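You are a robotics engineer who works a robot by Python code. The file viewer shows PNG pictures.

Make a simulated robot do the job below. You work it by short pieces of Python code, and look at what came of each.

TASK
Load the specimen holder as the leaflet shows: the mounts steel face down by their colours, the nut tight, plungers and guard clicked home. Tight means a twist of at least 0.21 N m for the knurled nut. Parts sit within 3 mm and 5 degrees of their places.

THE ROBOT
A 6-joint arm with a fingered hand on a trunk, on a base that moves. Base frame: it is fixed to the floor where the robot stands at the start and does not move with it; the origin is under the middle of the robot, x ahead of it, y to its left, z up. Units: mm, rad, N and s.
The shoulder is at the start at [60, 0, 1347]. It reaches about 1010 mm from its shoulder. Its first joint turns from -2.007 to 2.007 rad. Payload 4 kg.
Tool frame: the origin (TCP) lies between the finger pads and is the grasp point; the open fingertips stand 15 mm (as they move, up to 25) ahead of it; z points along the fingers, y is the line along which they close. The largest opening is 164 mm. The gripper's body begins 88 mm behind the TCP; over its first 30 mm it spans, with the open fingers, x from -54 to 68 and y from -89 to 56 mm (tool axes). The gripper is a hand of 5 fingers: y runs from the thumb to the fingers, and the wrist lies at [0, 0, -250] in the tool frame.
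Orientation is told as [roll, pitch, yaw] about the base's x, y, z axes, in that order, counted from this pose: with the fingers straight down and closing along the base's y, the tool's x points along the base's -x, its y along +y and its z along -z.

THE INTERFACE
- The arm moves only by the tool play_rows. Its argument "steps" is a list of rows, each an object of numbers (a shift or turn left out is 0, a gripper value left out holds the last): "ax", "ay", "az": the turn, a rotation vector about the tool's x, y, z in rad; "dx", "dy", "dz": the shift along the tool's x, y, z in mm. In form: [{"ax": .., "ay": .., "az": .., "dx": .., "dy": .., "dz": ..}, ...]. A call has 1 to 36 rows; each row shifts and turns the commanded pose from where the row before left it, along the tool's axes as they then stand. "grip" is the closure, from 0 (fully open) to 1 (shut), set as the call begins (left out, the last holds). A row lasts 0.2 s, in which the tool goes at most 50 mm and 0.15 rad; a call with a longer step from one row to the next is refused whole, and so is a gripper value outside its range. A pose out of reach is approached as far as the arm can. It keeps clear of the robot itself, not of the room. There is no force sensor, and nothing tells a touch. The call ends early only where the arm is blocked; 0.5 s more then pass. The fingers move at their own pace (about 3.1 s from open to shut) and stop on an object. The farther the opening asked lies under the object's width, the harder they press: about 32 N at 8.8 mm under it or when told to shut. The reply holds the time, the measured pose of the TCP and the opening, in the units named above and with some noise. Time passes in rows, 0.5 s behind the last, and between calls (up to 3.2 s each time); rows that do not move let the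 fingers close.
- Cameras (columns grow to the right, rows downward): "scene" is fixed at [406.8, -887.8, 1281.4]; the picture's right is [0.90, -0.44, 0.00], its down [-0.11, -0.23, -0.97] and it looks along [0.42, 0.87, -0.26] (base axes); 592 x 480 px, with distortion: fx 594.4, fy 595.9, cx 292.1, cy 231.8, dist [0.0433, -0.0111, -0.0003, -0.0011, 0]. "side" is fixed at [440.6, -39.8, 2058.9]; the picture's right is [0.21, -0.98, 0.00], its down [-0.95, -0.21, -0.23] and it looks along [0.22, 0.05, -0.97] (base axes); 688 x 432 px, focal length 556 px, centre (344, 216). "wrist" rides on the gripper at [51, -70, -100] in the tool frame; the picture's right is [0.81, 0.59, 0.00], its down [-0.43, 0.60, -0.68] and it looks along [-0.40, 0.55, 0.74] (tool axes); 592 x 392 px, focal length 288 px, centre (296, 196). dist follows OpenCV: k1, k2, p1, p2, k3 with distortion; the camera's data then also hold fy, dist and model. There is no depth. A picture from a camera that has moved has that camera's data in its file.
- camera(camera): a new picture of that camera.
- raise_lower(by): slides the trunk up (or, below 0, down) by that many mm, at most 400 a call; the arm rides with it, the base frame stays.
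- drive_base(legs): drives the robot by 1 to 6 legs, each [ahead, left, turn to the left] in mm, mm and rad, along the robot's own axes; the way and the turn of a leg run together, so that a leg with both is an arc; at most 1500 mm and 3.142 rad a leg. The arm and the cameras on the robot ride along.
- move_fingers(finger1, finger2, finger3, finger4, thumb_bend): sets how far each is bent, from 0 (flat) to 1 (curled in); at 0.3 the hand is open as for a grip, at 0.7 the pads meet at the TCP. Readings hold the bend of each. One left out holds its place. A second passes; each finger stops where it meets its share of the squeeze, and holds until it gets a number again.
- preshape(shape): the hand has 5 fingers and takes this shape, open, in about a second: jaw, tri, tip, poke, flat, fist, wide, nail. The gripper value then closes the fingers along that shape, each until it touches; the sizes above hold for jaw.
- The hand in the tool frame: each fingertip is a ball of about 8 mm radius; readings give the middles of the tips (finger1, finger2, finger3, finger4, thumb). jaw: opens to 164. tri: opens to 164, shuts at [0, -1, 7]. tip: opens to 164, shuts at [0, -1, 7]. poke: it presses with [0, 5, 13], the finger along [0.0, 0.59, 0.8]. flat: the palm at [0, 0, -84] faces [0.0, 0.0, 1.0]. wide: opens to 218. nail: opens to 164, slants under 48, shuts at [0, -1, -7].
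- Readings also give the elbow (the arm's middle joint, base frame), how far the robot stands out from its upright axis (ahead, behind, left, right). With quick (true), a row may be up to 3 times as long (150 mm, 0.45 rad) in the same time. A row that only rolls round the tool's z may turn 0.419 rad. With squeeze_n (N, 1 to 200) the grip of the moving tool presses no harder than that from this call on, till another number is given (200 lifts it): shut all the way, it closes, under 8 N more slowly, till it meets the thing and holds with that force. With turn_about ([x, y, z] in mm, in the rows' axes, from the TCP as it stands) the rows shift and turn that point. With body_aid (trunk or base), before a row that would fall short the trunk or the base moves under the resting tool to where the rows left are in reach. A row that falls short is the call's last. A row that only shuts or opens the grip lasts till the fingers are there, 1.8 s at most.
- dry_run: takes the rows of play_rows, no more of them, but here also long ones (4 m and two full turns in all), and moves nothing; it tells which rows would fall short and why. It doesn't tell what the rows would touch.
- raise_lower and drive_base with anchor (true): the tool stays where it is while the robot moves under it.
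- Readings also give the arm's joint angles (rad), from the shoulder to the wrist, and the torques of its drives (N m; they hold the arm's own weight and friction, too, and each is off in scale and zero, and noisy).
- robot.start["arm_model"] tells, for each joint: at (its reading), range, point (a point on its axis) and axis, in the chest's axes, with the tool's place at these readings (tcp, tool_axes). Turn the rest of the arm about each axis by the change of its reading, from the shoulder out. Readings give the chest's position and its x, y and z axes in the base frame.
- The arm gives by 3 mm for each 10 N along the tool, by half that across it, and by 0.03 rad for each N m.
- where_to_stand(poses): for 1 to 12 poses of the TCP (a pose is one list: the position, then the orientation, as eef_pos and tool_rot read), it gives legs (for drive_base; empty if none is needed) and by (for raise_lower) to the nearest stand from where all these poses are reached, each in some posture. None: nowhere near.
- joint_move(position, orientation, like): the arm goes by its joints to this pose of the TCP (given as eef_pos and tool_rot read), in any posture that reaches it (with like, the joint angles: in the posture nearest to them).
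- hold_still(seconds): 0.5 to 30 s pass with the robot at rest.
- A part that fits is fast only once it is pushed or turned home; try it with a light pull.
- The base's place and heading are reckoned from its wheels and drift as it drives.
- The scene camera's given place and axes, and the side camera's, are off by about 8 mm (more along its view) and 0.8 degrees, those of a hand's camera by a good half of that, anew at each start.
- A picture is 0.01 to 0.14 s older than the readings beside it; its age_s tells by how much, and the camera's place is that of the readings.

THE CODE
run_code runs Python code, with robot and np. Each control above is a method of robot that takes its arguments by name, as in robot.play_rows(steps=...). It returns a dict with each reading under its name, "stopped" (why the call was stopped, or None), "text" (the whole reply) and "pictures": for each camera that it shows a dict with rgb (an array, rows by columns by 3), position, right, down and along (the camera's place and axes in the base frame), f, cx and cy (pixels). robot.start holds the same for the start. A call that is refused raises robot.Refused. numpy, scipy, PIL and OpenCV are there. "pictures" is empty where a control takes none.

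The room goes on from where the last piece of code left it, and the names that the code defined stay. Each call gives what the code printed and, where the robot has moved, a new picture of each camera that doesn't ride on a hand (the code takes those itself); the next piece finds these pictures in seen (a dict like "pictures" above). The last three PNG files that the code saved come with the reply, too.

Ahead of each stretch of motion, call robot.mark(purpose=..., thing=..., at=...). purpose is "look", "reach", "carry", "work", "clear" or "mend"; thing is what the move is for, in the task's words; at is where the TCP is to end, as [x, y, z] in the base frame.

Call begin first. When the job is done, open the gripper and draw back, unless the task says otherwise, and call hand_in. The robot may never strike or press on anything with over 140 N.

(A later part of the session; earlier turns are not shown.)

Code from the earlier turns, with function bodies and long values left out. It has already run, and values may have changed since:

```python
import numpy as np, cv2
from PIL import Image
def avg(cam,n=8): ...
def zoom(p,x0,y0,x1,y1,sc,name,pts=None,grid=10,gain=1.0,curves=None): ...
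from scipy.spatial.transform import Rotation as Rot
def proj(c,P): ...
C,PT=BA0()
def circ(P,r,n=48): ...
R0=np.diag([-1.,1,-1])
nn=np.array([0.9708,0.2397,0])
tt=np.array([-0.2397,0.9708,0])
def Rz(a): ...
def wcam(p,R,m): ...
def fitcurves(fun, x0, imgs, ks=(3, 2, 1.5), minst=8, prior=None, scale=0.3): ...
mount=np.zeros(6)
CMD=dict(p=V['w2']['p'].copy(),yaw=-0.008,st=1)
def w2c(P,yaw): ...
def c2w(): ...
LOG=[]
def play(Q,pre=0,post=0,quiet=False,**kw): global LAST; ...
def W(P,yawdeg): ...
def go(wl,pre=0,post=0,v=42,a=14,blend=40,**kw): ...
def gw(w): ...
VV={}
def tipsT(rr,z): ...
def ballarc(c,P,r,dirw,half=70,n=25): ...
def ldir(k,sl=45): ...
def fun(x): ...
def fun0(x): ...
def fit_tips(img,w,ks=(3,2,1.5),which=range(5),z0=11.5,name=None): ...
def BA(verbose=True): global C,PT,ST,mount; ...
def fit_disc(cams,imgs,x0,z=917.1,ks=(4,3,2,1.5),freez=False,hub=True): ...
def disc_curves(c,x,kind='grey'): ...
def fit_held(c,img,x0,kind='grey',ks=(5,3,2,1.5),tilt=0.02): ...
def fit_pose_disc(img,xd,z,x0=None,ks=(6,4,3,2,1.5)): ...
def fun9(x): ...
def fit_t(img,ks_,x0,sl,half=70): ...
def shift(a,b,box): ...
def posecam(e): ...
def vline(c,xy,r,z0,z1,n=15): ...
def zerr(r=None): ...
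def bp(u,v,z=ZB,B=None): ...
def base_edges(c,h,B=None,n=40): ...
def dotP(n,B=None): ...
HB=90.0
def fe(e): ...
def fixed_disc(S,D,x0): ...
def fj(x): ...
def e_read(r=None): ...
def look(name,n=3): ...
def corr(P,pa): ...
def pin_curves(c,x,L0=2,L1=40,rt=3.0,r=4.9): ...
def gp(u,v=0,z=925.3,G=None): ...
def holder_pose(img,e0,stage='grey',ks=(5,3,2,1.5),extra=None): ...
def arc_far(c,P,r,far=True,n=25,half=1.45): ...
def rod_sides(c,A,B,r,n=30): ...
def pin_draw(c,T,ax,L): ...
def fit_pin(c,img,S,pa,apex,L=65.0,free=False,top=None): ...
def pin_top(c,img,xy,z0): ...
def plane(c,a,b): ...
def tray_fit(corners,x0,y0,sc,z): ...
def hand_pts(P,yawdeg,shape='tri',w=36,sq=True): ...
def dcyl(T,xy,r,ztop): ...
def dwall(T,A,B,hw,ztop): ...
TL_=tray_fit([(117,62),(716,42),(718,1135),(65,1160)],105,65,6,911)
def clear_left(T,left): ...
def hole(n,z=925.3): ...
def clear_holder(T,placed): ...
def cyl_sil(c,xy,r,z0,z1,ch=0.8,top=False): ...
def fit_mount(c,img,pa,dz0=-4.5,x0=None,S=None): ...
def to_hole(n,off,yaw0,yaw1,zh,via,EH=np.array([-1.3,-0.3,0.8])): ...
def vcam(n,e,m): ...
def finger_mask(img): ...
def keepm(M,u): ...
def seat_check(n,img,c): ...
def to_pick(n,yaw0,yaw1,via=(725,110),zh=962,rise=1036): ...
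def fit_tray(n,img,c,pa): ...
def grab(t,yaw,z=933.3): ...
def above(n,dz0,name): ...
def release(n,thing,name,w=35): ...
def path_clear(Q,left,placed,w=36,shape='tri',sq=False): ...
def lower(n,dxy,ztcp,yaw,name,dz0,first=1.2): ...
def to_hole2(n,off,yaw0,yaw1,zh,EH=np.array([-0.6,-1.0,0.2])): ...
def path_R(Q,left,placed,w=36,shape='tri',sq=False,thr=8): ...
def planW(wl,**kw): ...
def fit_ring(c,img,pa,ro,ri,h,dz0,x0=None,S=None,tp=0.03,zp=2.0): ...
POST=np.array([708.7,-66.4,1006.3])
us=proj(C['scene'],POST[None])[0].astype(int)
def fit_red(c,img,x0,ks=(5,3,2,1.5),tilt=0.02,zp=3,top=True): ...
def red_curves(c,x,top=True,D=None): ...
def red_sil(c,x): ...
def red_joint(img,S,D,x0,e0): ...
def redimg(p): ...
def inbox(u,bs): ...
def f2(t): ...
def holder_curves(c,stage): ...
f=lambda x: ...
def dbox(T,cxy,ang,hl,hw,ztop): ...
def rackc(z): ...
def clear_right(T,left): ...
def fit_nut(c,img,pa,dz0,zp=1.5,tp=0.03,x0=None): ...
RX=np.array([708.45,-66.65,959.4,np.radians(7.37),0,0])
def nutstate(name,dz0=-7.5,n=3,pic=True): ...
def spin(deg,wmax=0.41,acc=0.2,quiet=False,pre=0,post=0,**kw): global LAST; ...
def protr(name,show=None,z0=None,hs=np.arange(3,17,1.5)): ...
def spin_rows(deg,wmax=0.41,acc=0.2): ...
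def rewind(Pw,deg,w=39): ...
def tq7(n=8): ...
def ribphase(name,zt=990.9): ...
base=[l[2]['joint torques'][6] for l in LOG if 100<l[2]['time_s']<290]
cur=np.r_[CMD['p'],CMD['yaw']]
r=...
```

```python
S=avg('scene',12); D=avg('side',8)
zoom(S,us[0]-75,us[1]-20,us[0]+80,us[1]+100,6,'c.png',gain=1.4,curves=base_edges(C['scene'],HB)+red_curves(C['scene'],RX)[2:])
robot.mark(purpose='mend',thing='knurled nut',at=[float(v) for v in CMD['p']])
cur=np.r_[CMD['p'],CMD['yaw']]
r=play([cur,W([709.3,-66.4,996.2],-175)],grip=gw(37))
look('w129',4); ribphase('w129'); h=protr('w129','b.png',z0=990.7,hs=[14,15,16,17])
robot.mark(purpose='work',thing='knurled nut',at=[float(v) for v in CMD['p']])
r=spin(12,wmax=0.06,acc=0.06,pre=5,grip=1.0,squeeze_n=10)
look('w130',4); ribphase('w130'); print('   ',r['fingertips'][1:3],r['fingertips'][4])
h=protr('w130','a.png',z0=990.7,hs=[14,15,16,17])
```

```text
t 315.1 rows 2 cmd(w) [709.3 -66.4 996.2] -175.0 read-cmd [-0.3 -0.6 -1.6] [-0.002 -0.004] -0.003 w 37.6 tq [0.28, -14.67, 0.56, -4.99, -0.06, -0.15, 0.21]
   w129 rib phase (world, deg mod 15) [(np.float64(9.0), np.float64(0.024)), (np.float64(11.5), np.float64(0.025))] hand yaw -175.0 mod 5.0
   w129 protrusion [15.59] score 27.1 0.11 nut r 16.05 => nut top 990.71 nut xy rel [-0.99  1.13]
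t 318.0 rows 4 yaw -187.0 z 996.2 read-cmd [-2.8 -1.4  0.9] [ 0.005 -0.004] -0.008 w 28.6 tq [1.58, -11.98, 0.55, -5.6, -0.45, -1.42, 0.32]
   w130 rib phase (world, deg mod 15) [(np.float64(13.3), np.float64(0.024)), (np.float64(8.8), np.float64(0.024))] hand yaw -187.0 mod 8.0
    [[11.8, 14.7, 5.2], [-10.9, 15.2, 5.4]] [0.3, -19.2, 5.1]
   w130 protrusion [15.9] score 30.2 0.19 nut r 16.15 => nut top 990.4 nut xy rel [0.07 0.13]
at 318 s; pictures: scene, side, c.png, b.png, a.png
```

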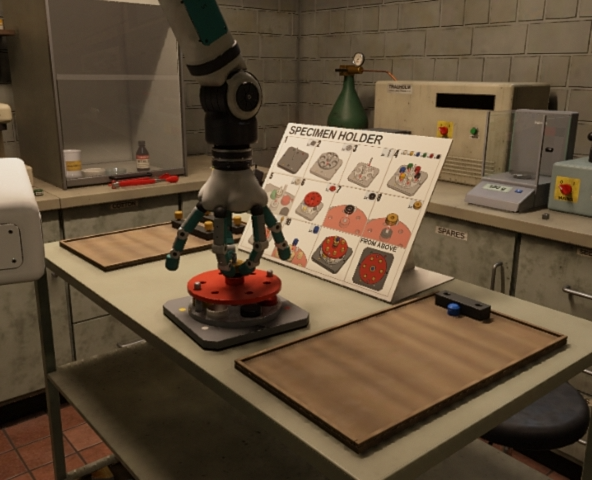

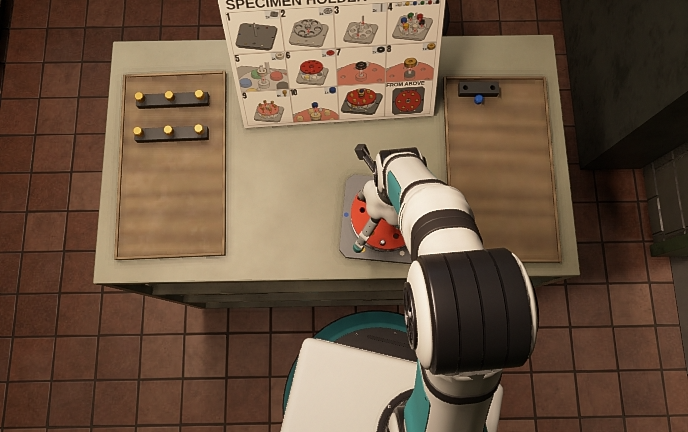

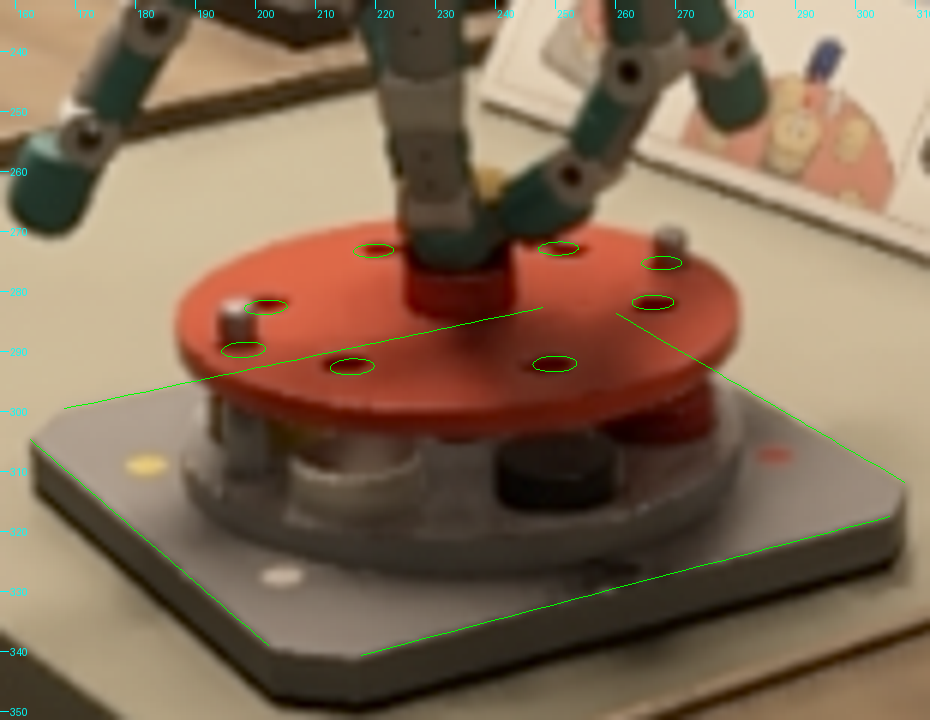

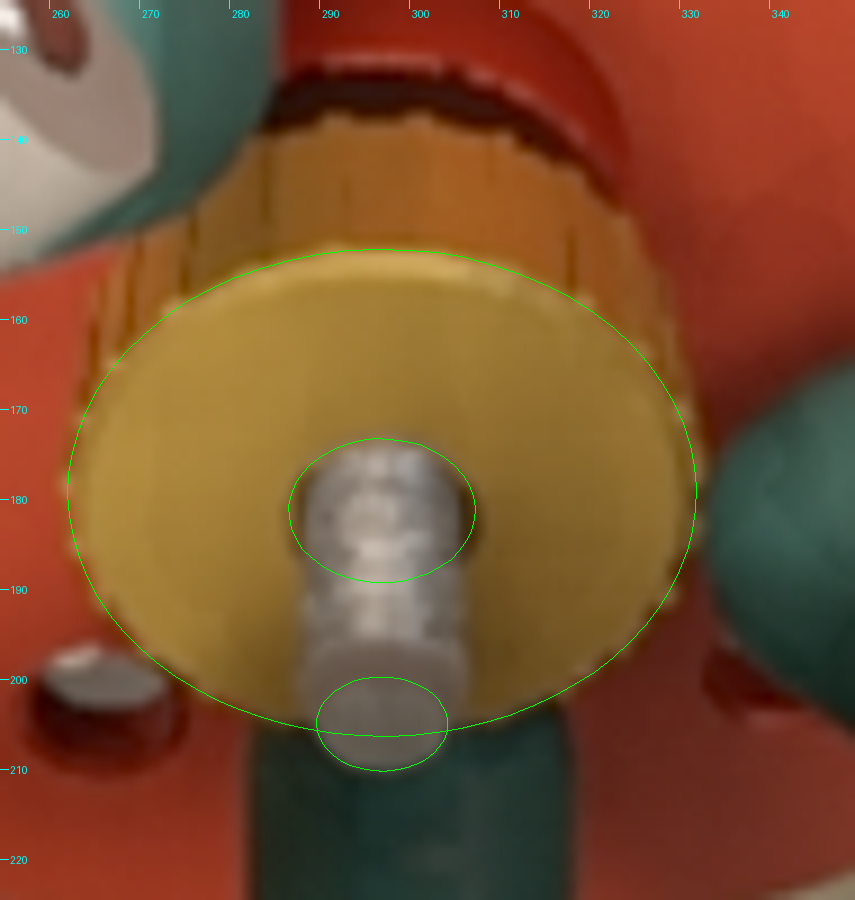

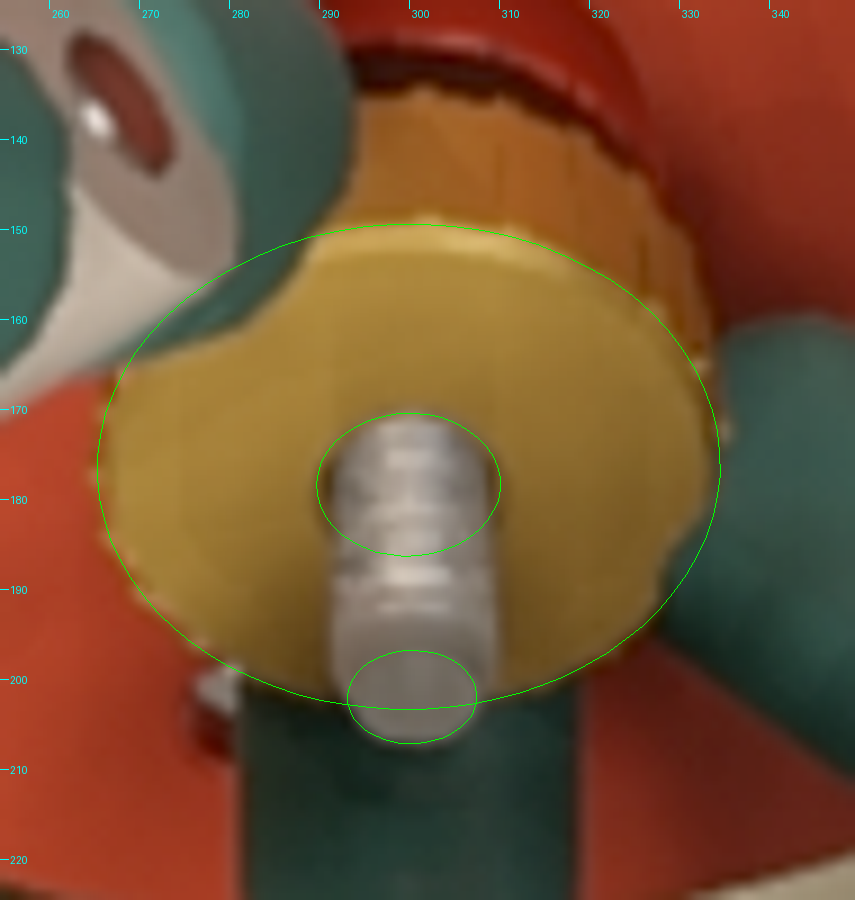

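```python
from scipy.ndimage import map_coordinates,gaussian_filter1d
def ribphase2(name,zt=990.7,plot=None):
    V=VV[name]; img=V['img']; pc,yc=V['w']; e=V['e']
    c=wcam(pc+e[:3],Rot.from_rotvec(e[3:6]).as_matrix()@Rz(yc)@R0,mount); pa=pc+e[:3]
    f=lambda y:[(0,proj(c,circ([y[0],y[1],zt],y[2],72)),None,None),(0,proj(c,circ([y[0],y[1],zt],4.78,40))[:],None,None)]
    y,inf=fitcurves(f,[pa[0],pa[1],16.1],[img],ks=(5,3,2,1.5),minst=5,prior=lambda y:np.r_[(y[2]-16.1)/1])
    cd=np.arctan2(c['t'][1]-y[1],c['t'][0]-y[0]); a=cd+np.radians(np.arange(-55,12,0.5))
    G=img['rgb'].astype(float)[...,0]*0.5+img['rgb'].astype(float)[...,1]; zs=np.arange(-15,1.5,0.25)
    U=np.array([map_coordinates(G,proj(c,np.c_[y[0]+16.3*np.cos(a),y[1]+16.3*np.sin(a),np.full(len(a),zt+dz)])[:,::-1].T,order=3) for dz in zs])
    out=[]
    for lo,hi in ((-13.5,-10),(-2.5,0)):
        v=np.log(U[(zs>=lo)&(zs<=hi)].mean(0)+5); v-=gaussian_filter1d(v,14); w=np.hanning(len(a))
        Z=(w*v*np.exp(1j*24*a)).sum()/w.sum(); out.append((round(float(np.degrees(np.angle(Z))/24%15),1),round(float(abs(Z)),3)))
    print(name,'yaw',round(np.degrees(yc),1),'phase bottom/top',out,'j7',V['r']['joint torques'][6] if 'joint torques' in V['r'] else '')
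    return U[::-1,::-1],np.degrees(a[::-1])
rows=[]
for n in ['w116','w117','w118','w119','w120','w121','w122','w123','w124','w125','w126','w127','w128','w129','w130']:
    U,a=ribphase2(n); U=U/np.percentile(U,97)*230
    A=np.zeros((U.shape[0]+4,560)); off=int(round(((-a[0])%15)*2)); A[:U.shape[0],off:off+U.shape[1]]=U
    A[U.shape[0]:,::30]=255
    rows.append(A[::2,:180])
Image.fromarray(np.vstack(rows).clip(0,255).astype(np.uint8)).resize((180*5,sum(r.shape[0] for r in rows)*2),Image.BICUBIC).save('a.png')
```

```text
w116 yaw 12.0 phase bottom/top [(13.9, 0.07), (9.7, 0.024)] j7 0.24
w117 yaw -68.0 phase bottom/top [(14.3, 0.067), (14.0, 0.042)] j7 0.28
w118 yaw -78.0 phase bottom/top [(2.5, 0.065), (2.6, 0.033)] j7 0.29
w119 yaw -88.0 phase bottom/top [(8.0, 0.065), (7.8, 0.022)] j7 0.38
w120 yaw -98.0 phase bottom/top [(13.5, 0.074), (13.2, 0.013)] j7 0.37
w121 yaw -108.0 phase bottom/top [(6.9, 0.061), (5.9, 0.015)] j7 0.39
w122 yaw -118.0 phase bottom/top [(1.3, 0.072), (14.8, 0.017)] j7 0.47
w123 yaw -128.0 phase bottom/top [(7.6, 0.064), (4.4, 0.012)] j7 0.48
w124 yaw -148.0 phase bottom/top [(10.6, 0.07), (8.6, 0.012)] j7 0.26
w125 yaw -148.0 phase bottom/top [(10.4, 0.06), (9.0, 0.016)] j7 0.21
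w126 yaw -157.0 phase bottom/top [(10.1, 0.074), (7.0, 0.018)] j7 0.27
w127 yaw -166.0 phase bottom/top [(2.3, 0.05), (2.3, 0.024)] j7 0.3
w128 yaw -175.0 phase bottom/top [(8.9, 0.065), (9.5, 0.021)] j7 0.12
w129 yaw -175.0 phase bottom/top [(6.8, 0.075), (4.8, 0.012)] j7 0.21
w130 yaw -187.0 phase bottom/top [(13.8, 0.066), (13.6, 0.017)] j7 0.32
at 318 s; pictures: a.png
```

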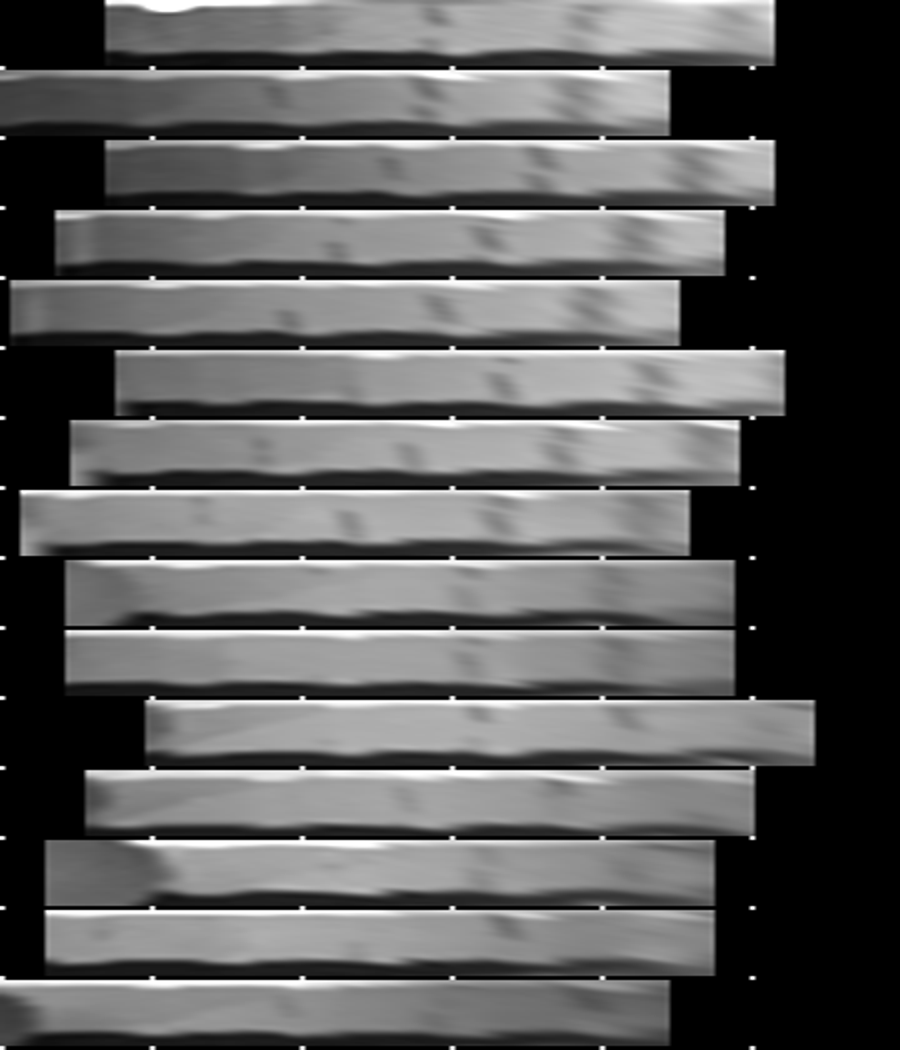

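```python
def tips_world(name):
    V=VV[name]; pc,yc=V['w']; e=V['e']; R=Rot.from_rotvec(e[3:6]).as_matrix()@Rz(yc)@R0
    return pc+e[:3]+(np.array(V['r']['fingertips'])+[0,0,4.4])@R.T, wcam(pc+e[:3],R,mount)
def ball(c,P,r):
    d=P-c['t']; d/=np.linalg.norm(d); a=np.cross(d,[0,0,1.]); a/=np.linalg.norm(a); b=np.cross(d,a); t=np.linspace(0,2*np.pi,40)
    return proj(c,P+r*(np.outer(np.cos(t),a)+np.outer(np.sin(t),b)))
for n,fn in (('w123','a.png'),('w128','b.png'),('w130','c.png')):
    T,c=tips_world(n); print(n,[(round(float(np.hypot(*(T[k,:2]-POST[:2]))),1),round(float(T[k,2]),1)) for k in (1,2,4)])
    zoom(VV[n]['img'],230,105,385,250,6,fn,gain=1.6,curves=[ball(c,T[k],8) for k in (1,2,4)]+[proj(c,circ([*POST[:2],990.7],16.2,48)),proj(c,circ([*POST[:2],978.7],16.2,48))])
print(mount)
```

```text
w123 [(21.3, 983.8), (22.0, 984.0), (19.4, 983.6)]
w128 [(17.9, 988.1), (17.3, 986.6), (16.9, 987.8)]
w130 [(20.1, 986.2), (20.7, 986.1), (17.2, 986.3)]
[-2.37286709e+00  1.02577824e-01 -4.67855895e-04  3.36212350e-03
 -2.71157872e-03  1.38194403e-03]
at 318 s; pictures: a.png, b.png, c.png
```

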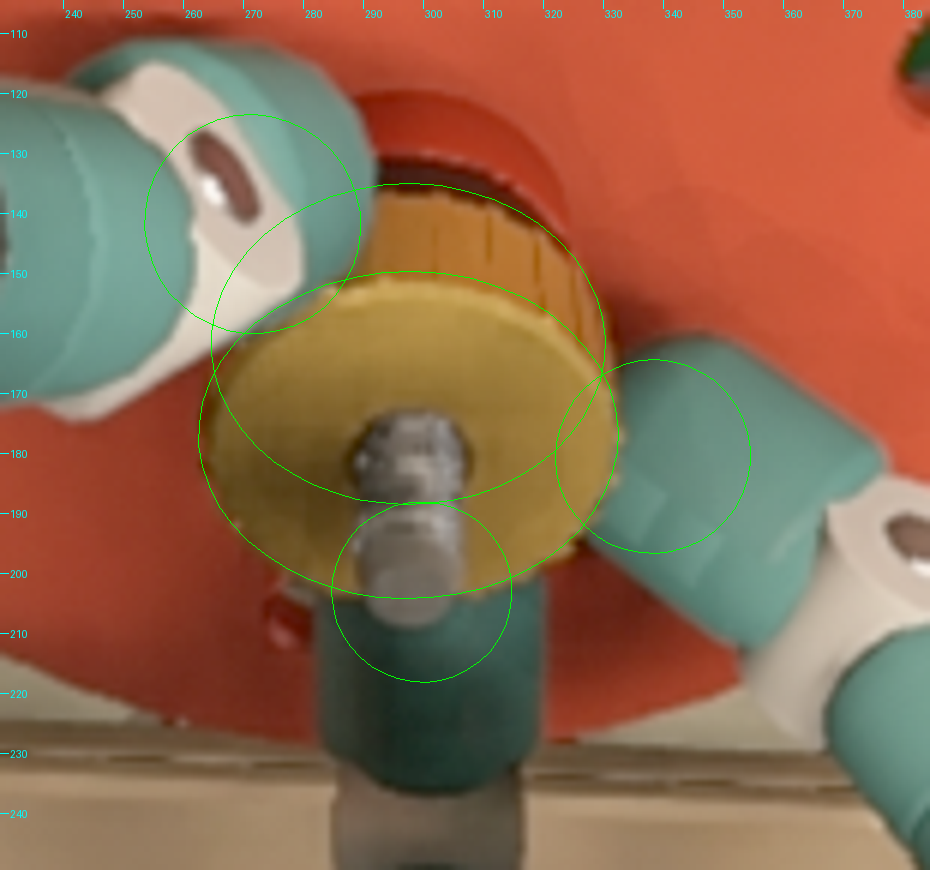

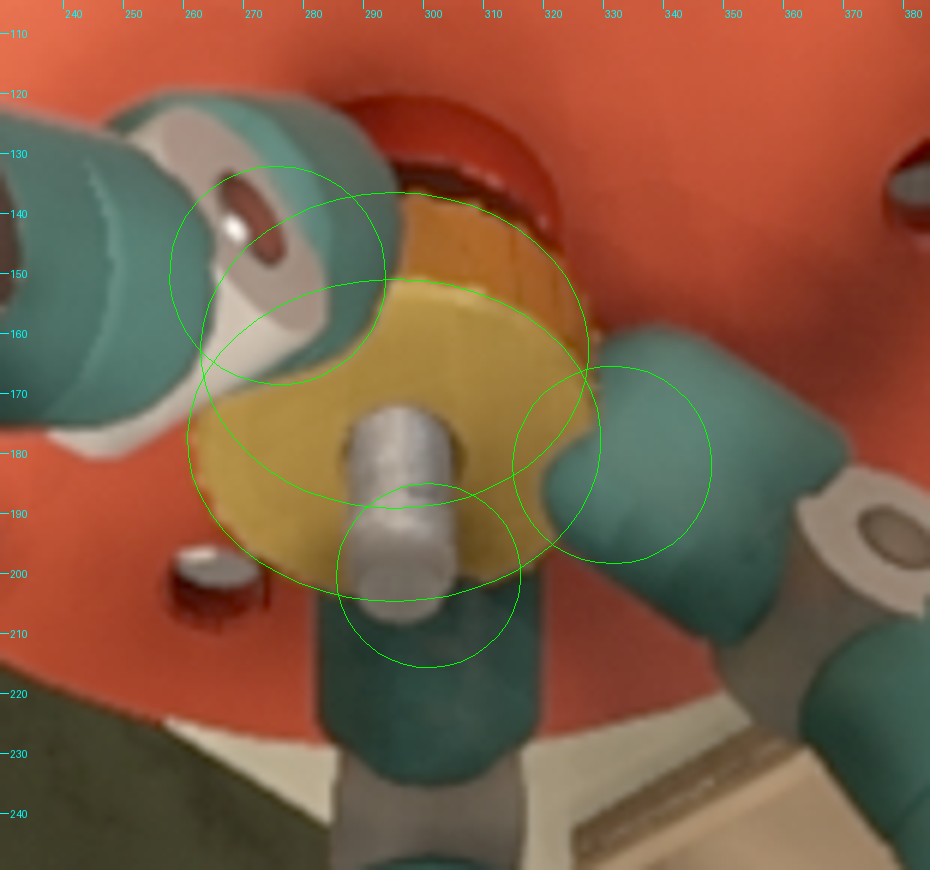

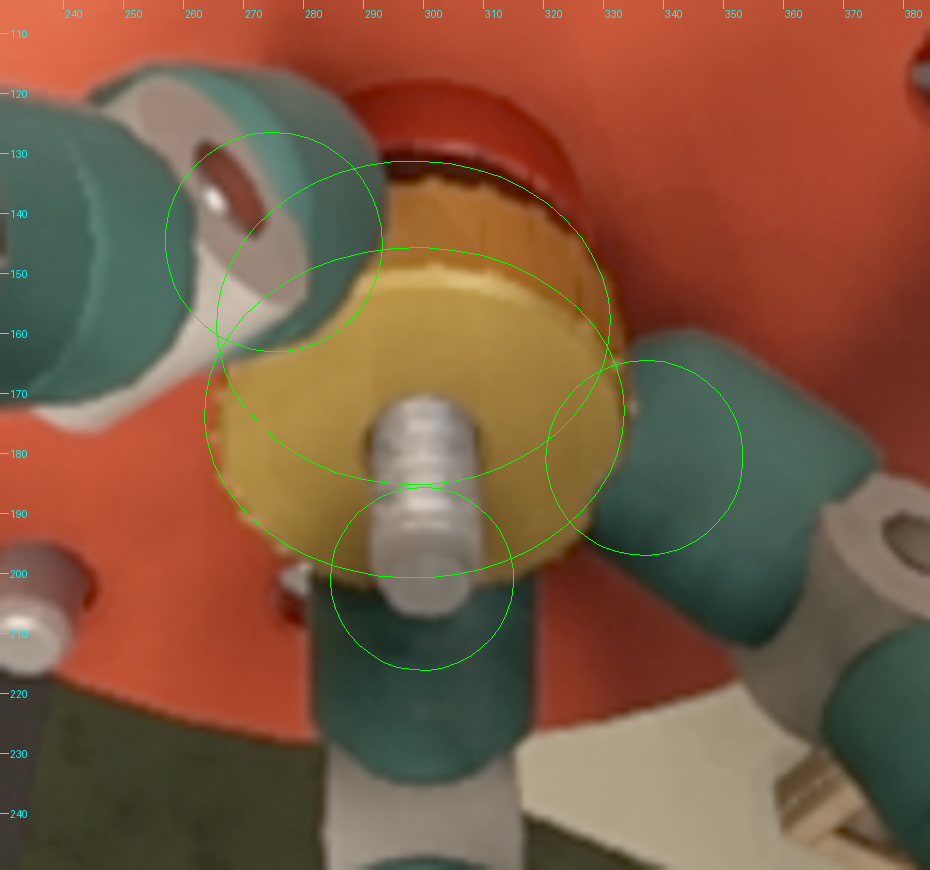

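```python
robot.mark(purpose='work',thing='knurled nut',at=[float(v) for v in CMD['p']])
r=rewind(np.array([709.2,-66.4,998.6]),215)
look('w131',4); ribphase2('w131'); T,c=tips_world('w131'); print([(round(float(np.hypot(*(T[k,:2]-POST[:2]))),1),round(float(T[k,2]),1)) for k in (1,2,4)])
def tstep(nm,deg,**kw):
    r=spin(deg,wmax=0.12,acc=0.1,**kw)
    look(nm,4); ribphase2(nm); T,c=tips_world(nm); print('    tips r,z',[(round(float(np.hypot(*(T[k,:2]-POST[:2]))),1),round(float(T[k,2]),1)) for k in (1,2,4)])
    return r
r=tstep('w132',12,pre=4,grip=1.0,squeeze_n=10)
r=tstep('w133',12)
h=protr('w133','a.png',z0=990.6,hs=[14,15,16,17])
```

```text
t 322.8 rows 13 cmd(w) [709.2 -66.4 998.6] 28.0 read-cmd [ 0.6  1.  -0.2] [0.004 0.001] -0.005 w 38.4 tq [0.45, -13.84, 0.51, -5.14, -0.08, -0.11, 0.15]
w131 yaw 28.0 phase bottom/top [(11.7, 0.068), (7.2, 0.022)] j7 0.15
[(24.8, 985.4), (28.3, 985.7), (28.1, 987.6)]
t 325.5 rows 3 yaw 16.0 z 998.6 read-cmd [-0.   0.5 -1.1] [0.001 0.006] -0.002 w 27.0 tq [0.48, -14.55, 0.41, -4.27, 0.03, 0.37, 0.32]
w132 yaw 16.0 phase bottom/top [(10.2, 0.054), (10.8, 0.061)] j7 0.32
    tips r,z [(20.3, 985.2), (21.8, 985.8), (21.8, 986.0)]
t 326.5 rows 3 yaw 4.0 z 998.6 read-cmd [-2.1 -0.6 -0.4] [-0.003  0.007] 0.002 w 26.6 tq [2.75, -14.84, 0.44, -6.47, -0.45, -0.32, 0.36]
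w133 yaw 4.0 phase bottom/top [(9.4, 0.051), (10.1, 0.044)] j7 0.36
    tips r,z [(19.8, 985.4), (22.4, 985.3), (22.2, 986.7)]
   w133 protrusion [15.07] score 26.7 0.14 nut r 15.38 => nut top 991.23 nut xy rel [1.29 0.93]
at 327 s; pictures: scene, side, a.png
```

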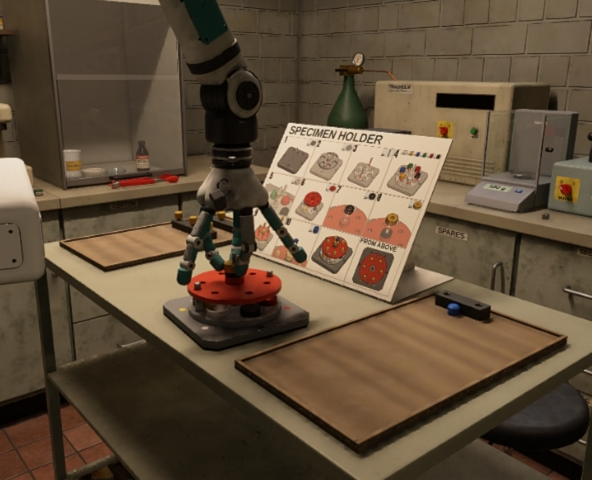

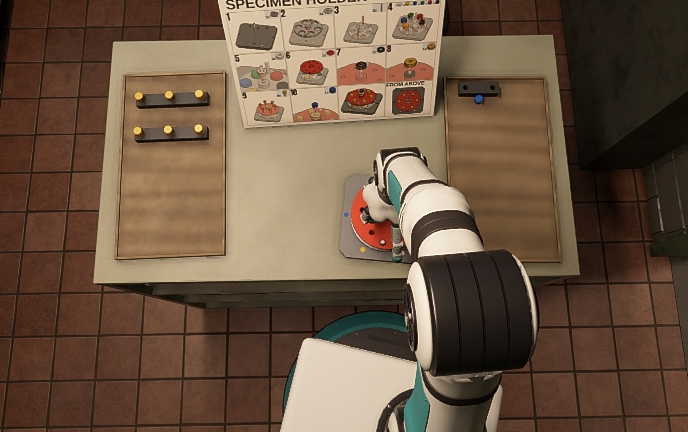

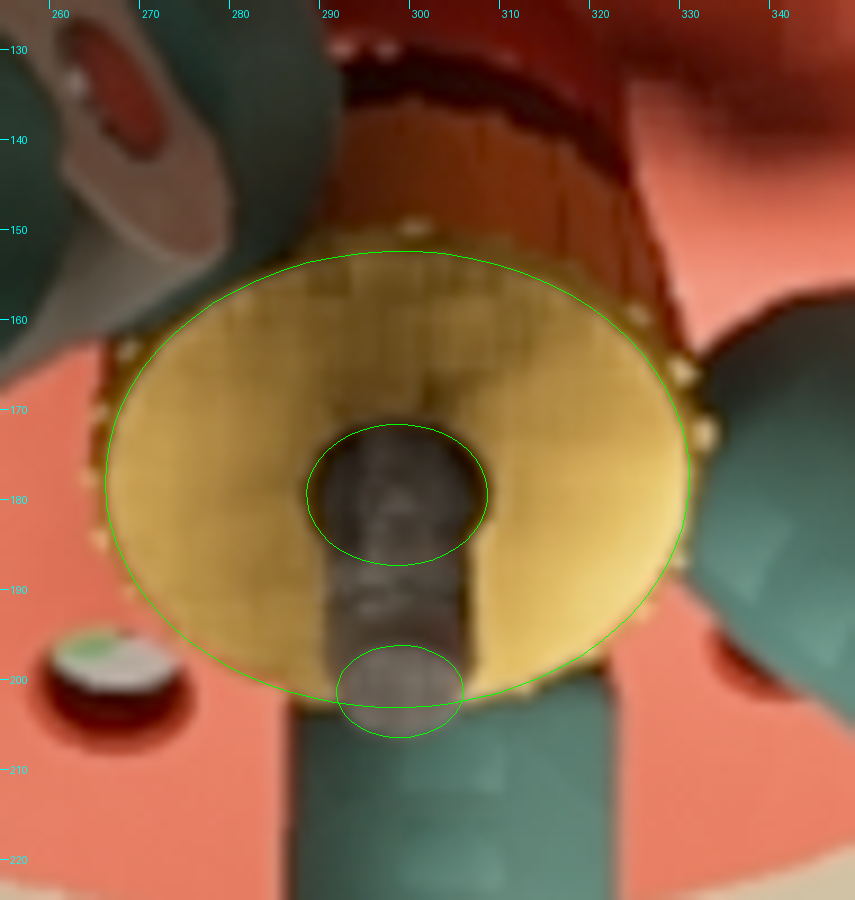

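```python
r=tstep('w134',10,pre=2,grip=1.0,squeeze_n=20)
if r['joint torques'][6]<0.5: r=tstep('w135',10)
h=protr('w134','a.png',z0=990.6,hs=[14,15,16,17])
if 'w135' in VV: h=protr('w135','b.png',z0=990.6,hs=[14,15,16,17])
```

```text
t 328.0 rows 3 yaw -6.0 z 998.6 read-cmd [-4.4  0.5 -0.6] [-0.001  0.009] 0.003 w 27.2 tq [2.85, -16.09, 0.53, -8.7, -0.56, -1.52, 0.58]
w134 yaw -6.0 phase bottom/top [(8.6, 0.047), (8.3, 0.066)] j7 0.58
    tips r,z [(21.2, 985.5), (20.9, 985.3), (19.8, 986.9)]
   w134 protrusion [14.96] score 53.8 0.12 nut r 15.51 => nut top 991.34 nut xy rel [3.74 0.41]
at 328 s; pictures: scene, side, a.png
```

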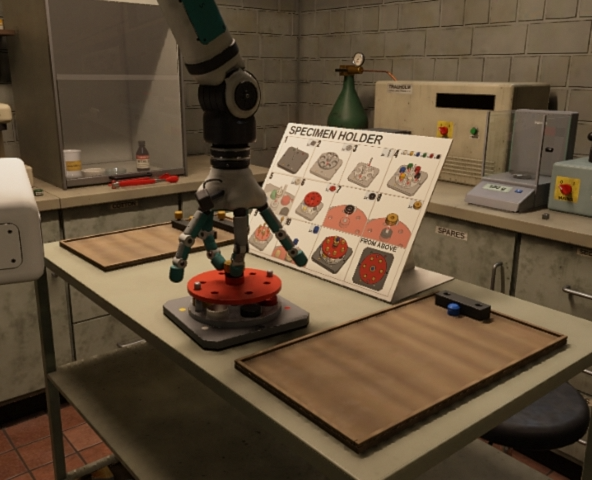

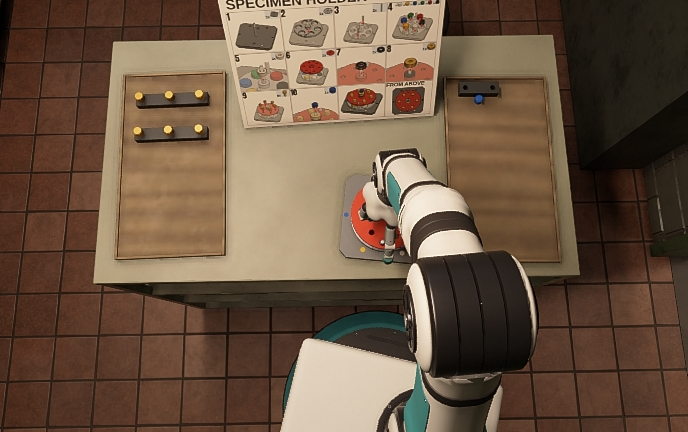

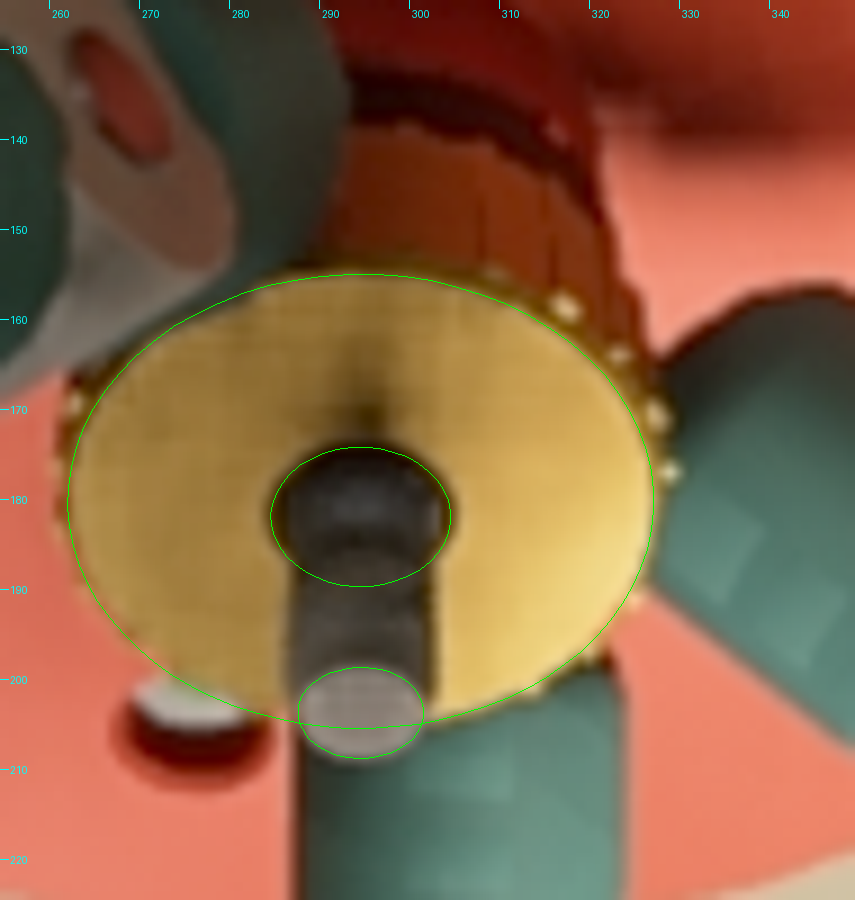

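```python
robot.mark(purpose='clear',thing='knurled nut',at=[float(CMD['p'][0]),float(CMD['p'][1]),1045.0])
cur=np.r_[CMD['p'],CMD['yaw']]
r=play([cur],grip=gw(38))
look('w136',4); ribphase2('w136'); h=protr('w136','a.png',z0=990.7,hs=[14,15,16,17])
PL=['p%d'%i for i in range(6)]
for n in PL:
    print(n,[(yw,round(float(clear_left(hand_pts([*PT[n][:2],951],yw,'tri',26),[k for k in PL if k!=n])[0]))) for yw in range(-230,100,10)])
```

```text
t 329.5 rows 1 cmd(w) [709.2 -66.4 998.6] -6.0 read-cmd [-0.8 -0.3  0.6] [-0.003  0.001] -0.006 w 36.6 tq [0.13, -14.37, 0.48, -5.02, -0.15, -0.08, 0.21]
w136 yaw -6.0 phase bottom/top [(10.1, 0.043), (11.3, 0.011)] j7 0.21
   w136 protrusion [15.03] score 72.4 0.11 nut r 15.4 => nut top 991.27 nut xy rel [-0.07  1.13]
p0 [(-230, 3), (-220, 3), (-210, 3), (-200, 3), (-190, 3), (-180, 3), (-170, 3), (-160, 3), (-150, -4), (-140, -2), (-130, 3), (-120, 3), (-110, -10), (-100, -3), (-90, 3), (-80, 4), (-70, 5), (-60, 6), (-50, 5), (-40, 5), (-30, 4), (-20, 3), (-10, -1), (0, -4), (10, 3), (20, 3), (30, -5), (40, -8), (50, 3), (60, 4), (70, 5), (80, 5), (90, 6)]
p1 [(-230, 3), (-220, 3), (-210, 3), (-200, 3), (-190, -8), (-180, -6), (-170, 3), (-160, 3), (-150, -4), (-140, -2), (-130, 3), (-120, 3), (-110, -10), (-100, -4), (-90, 3), (-80, 4), (-70, 4), (-60, 3), (-50, -2), (-40, -10), (-30, 3), (-20, 3), (-10, -1), (0, -5), (10, 3), (20, 3), (30, -5), (40, -9), (50, 3), (60, 3), (70, 3), (80, 3), (90, 3)]
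p2 [(-230, 5), (-220, 5), (-210, 4), (-200, 3), (-190, -8), (-180, -6), (-170, 3), (-160, 3), (-150, -4), (-140, -1), (-130, 3), (-120, 4), (-110, 5), (-100, 5), (-90, 6), (-80, 5), (-70, 4), (-60, 3), (-50, -3), (-40, -10), (-30, 3), (-20, 3), (-10, -1), (0, -4), (10, 3), (20, 3), (30, 3), (40, 3), (50, 3), (60, 3), (70, 3), (80, 3), (90, 3)]
p3 [(-230, -2), (-220, -10), (-210, 3), (-200, 3), (-190, -1), (-180, -4), (-170, 3), (-160, 3), (-150, 3), (-140, 3), (-130, 3), (-120, 3), (-110, 3), (-100, 3), (-90, 3), (-80, 4), (-70, 5), (-60, 6), (-50, 5), (-40, 5), (-30, 4), (-20, 3), (-10, -8), (0, -6), (10, 3), (20, 3), (30, -4), (40, -2), (50, 3), (60, 4), (70, 4), (80, 5), (90, 5)]
p4 [(-230, -3), (-220, -10), (-210, 3), (-200, 3), (-190, -1), (-180, -5), (-170, 3), (-160, 3), (-150, -5), (-140, -8), (-130, 3), (-120, 3), (-110, 3), (-100, 3), (-90, 3), (-80, 4), (-70, 4), (-60, 3), (-50, 3), (-40, 3), (-30, 3), (-20, 3), (-10, -8), (0, -6), (10, 3), (20, 3), (30, -4), (40, -2), (50, 3), (60, 3), (70, -10), (80, -3), (90, 3)]
p5 [(-230, 5), (-220, 5), (-210, 4), (-200, 3), (-190, -1), (-180, -4), (-170, 3), (-160, 3), (-150, -5), (-140, -9), (-130, 3), (-120, 4), (-110, 4), (-100, 5), (-90, 5), (-80, 5), (-70, 4), (-60, 3), (-50, 3), (-40, 3), (-30, 3), (-20, 3), (-10, 3), (0, 3), (10, 3), (20, 3), (30, -4), (40, -1), (50, 3), (60, 3), (70, -10), (80, -4), (90, 3)]
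at 329 s; pictures: scene, side, a.png
```

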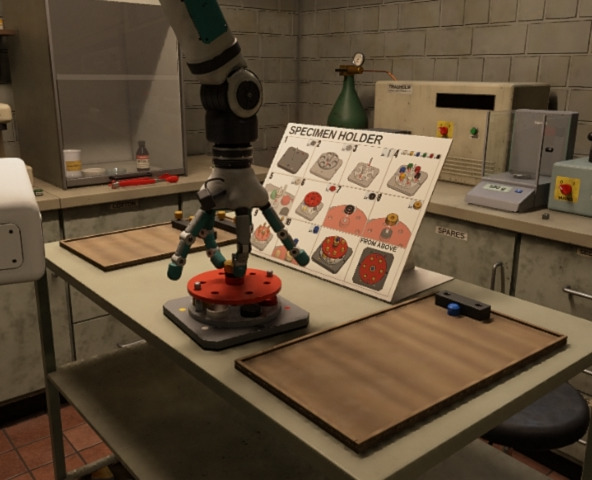

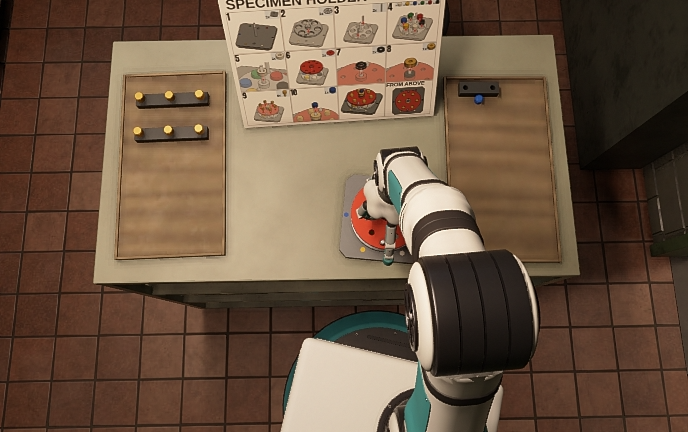

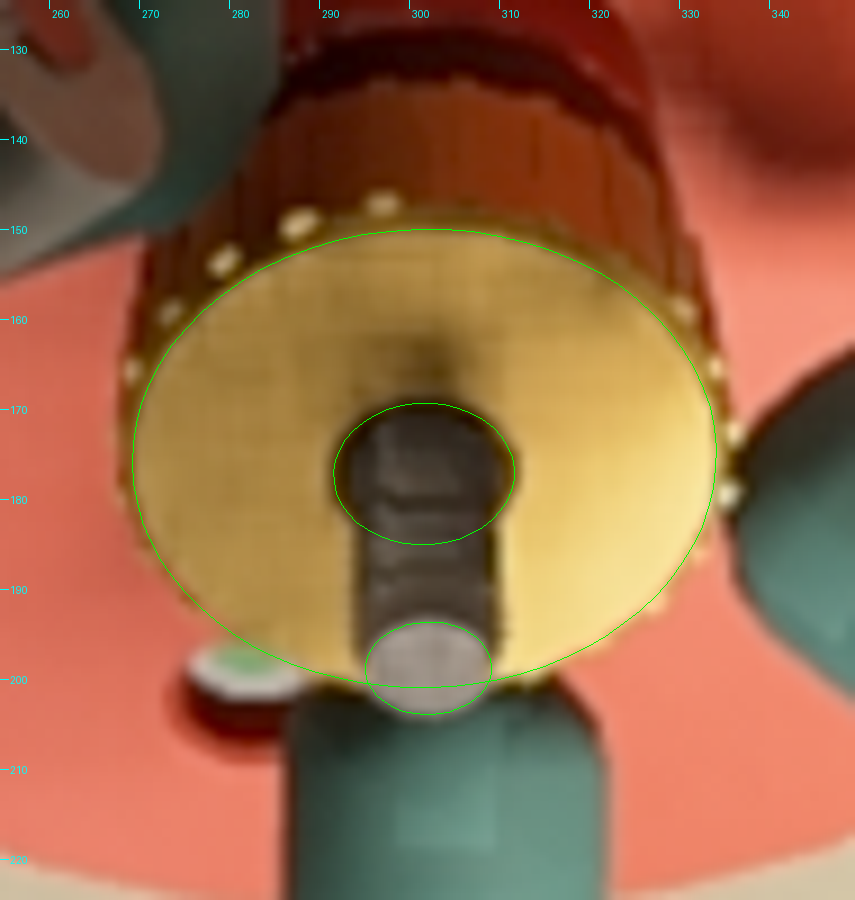

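```python
pc,yc=c2w()
r=go([[pc[0],pc[1],1046,-6]],v=30,a=12)
b0=np.array(r['robot x, y, heading']); print(b0)
tgt=w2c(np.r_[PT['p5'][:2],951],0)[0]
robot.mark(purpose='reach',thing='brass plunger',at=[float(v) for v in tgt])
d=245*np.array(tt[:2])-2*np.array(nn[:2]); leg=Rz(-b0[2])[:2,:2]@d; print(leg)
pos0=np.array(r['eef_pos']); rot0=r['tool_rot'][2]
r=robot.drive_base(legs=[[float(leg[0]),float(leg[1]),0.0]]); print(r['text'])
b1=np.array(r['robot x, y, heading'])
dh=b1[2]-b0[2]
CMD['p']=np.r_[Rz(dh)[:2,:2]@(CMD['p'][:2]-b0[:2])+b1[:2],CMD['p'][2]]; CMD['yaw']+=dh; CMD['st']=2; ST[2]=ST[1].copy(); LAST=r
print('read-cmd',(np.array(r['eef_pos'])-CMD['p']).round(1),r['tool_rot'][2]-CMD['yaw'],c2w())
img,c,pa=look('w137',4)
zoom(img,0,0,592,392,1.6,'a.png',grid=50,curves=[proj(c,np.r_[TL_,TL_[:1]])]+[proj(c,circ(PT[n],8.3,24)) for n in PL])
```

```text
t 330.6 rows 4 cmd(w) [ 709.2  -66.4 1046. ] -6.0 read-cmd [-0.4  1.2 -1.5] [-0.002 -0.001] -0.006 w 38.5 tq [-0.08, -12.25, 0.46, -6.3, -0.1, -0.02, 0.22]
[ 2.688e+02 -1.899e+02 -1.100e-02]
[-63.27540956 236.68490382]
time_s: 333.1
eef_pos: [648.7, 178.1, 1043.9]
tool_rot: [-0.005, -0.001, -0.108]
grip_width: 38.5
shape: tri
bend: [0.0, 0.61, 0.61, 0.0, 0.6]
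fingertips: [[112.8, -36.4, -10.3], [16.0, 21.8, 6.1], [-14.7, 21.9, 7.2], [-112.4, -36.6, -9.6], [-0.4, -26.5, 6.7]]
joint angles: [-0.321, 0.265, 0.0, 2.243, -0.003, 0.634, -1.141]
joint torques: [0.89, -13.04, 0.56, -5.92, -0.05, -0.12, 0.15]
elbow: [390.8, 91.2, 1599.4]
trunk travel left (down, up): [-797.0, 193.0]
robot x, y, heading: [208.1, 50.9, -0.004]
stands out: [562.0, 351.0, 308.0, 308.0]
chest position: [207.5, 54.3, 1267.8]
chest axes: [[1.0, -0.0037, -0.001], [0.0037, 1.0, -0.0015], [0.001, 0.0015, 1.0]]
read-cmd [-1.1  2.8 -1.9] -0.00885060814583423 (array([ 647.29160007,  177.40643158, 1045.91248421]), np.float64(-0.09771975511965979))
at 333 s; pictures: scene, side, a.png
```

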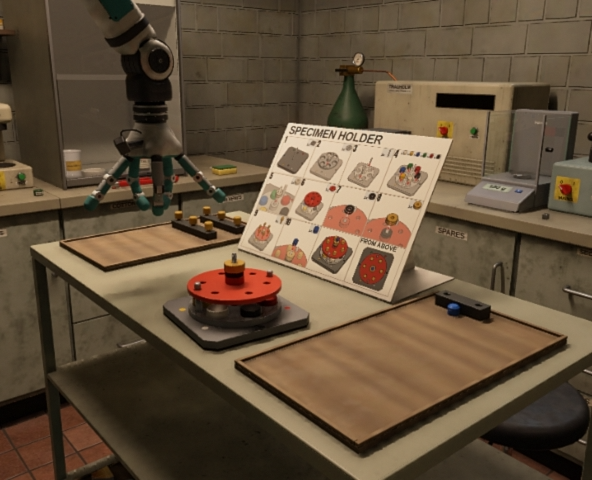

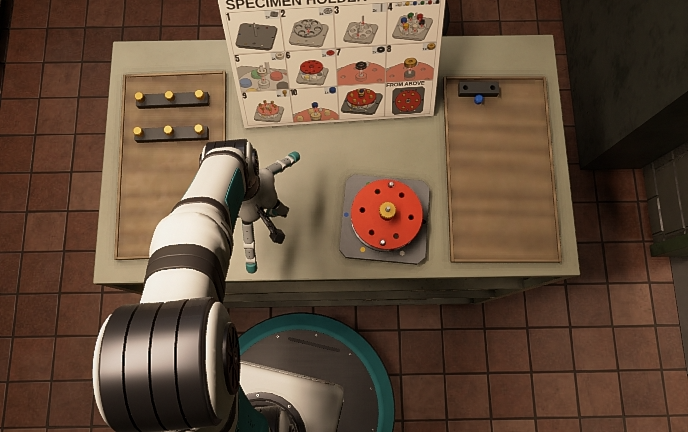

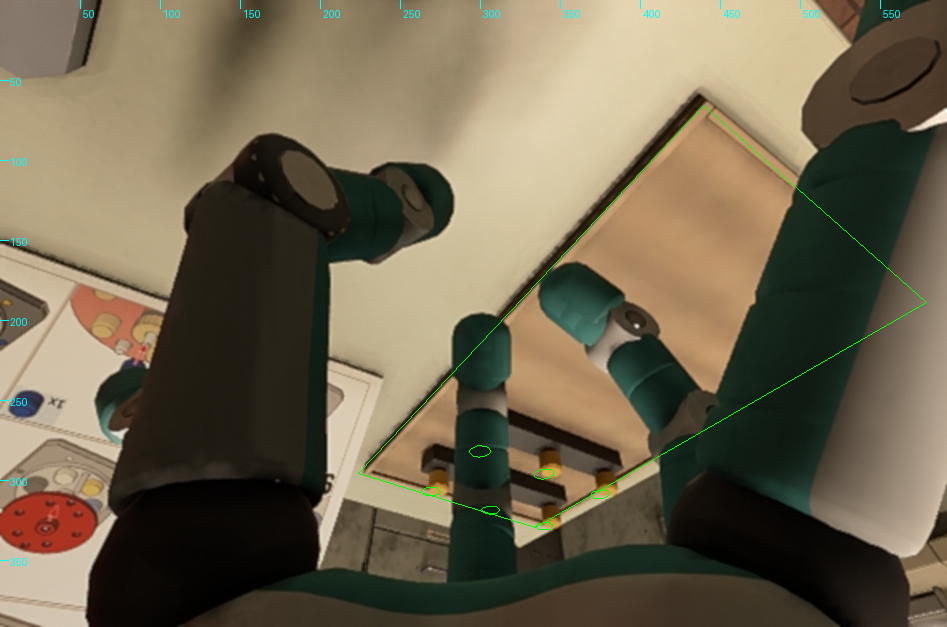

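```python
from scipy.optimize import least_squares
def yel(p):
    a=p['rgb'].astype(float); s=a.sum(2)+30; v=np.clip(((a[...,0]+a[...,1]-2*a[...,2])/s-0.3)*500,0,255); return np.dstack([v]*3)
zoom(img,255,265,395,335,7,'b.png',gain=1.3)
Image.fromarray(yel(img)[265:335,255:395].astype(np.uint8)).resize((980,490)).save('c.png')
Y=yel(img)[...,0]>120
nlab,lab,st_,cen=cv2.connectedComponentsWithStats(Y.astype(np.uint8))
for n in PL:
    u=proj(c,np.r_[PT[n][:2],937.5][None])[0]; k=np.argmin(np.linalg.norm(cen[1:]-u,axis=1)+1e3*(st_[1:,4]<30))+1
    print(n,u.round(1),cen[k].round(1),st_[k])
```

```text
p0 [339.1 323.8] [343.8 320. ] [340 314  10  12  76]
p1 [306.1 313.5] [273.8 298.3] [269 292  11  13  87]
p2 [269.1 301.8] [273.8 298.3] [269 292  11  13  87]
p3 [373.8 303.6] [378.  299.4] [373 293  12  13 100]
p4 [339.  290.8] [342.9 286.7] [338 280  12  14 112]
p5 [299.4 276.5] [273.8 298.3] [269 292  11  13  87]
at 333 s; pictures: b.png, c.png
```

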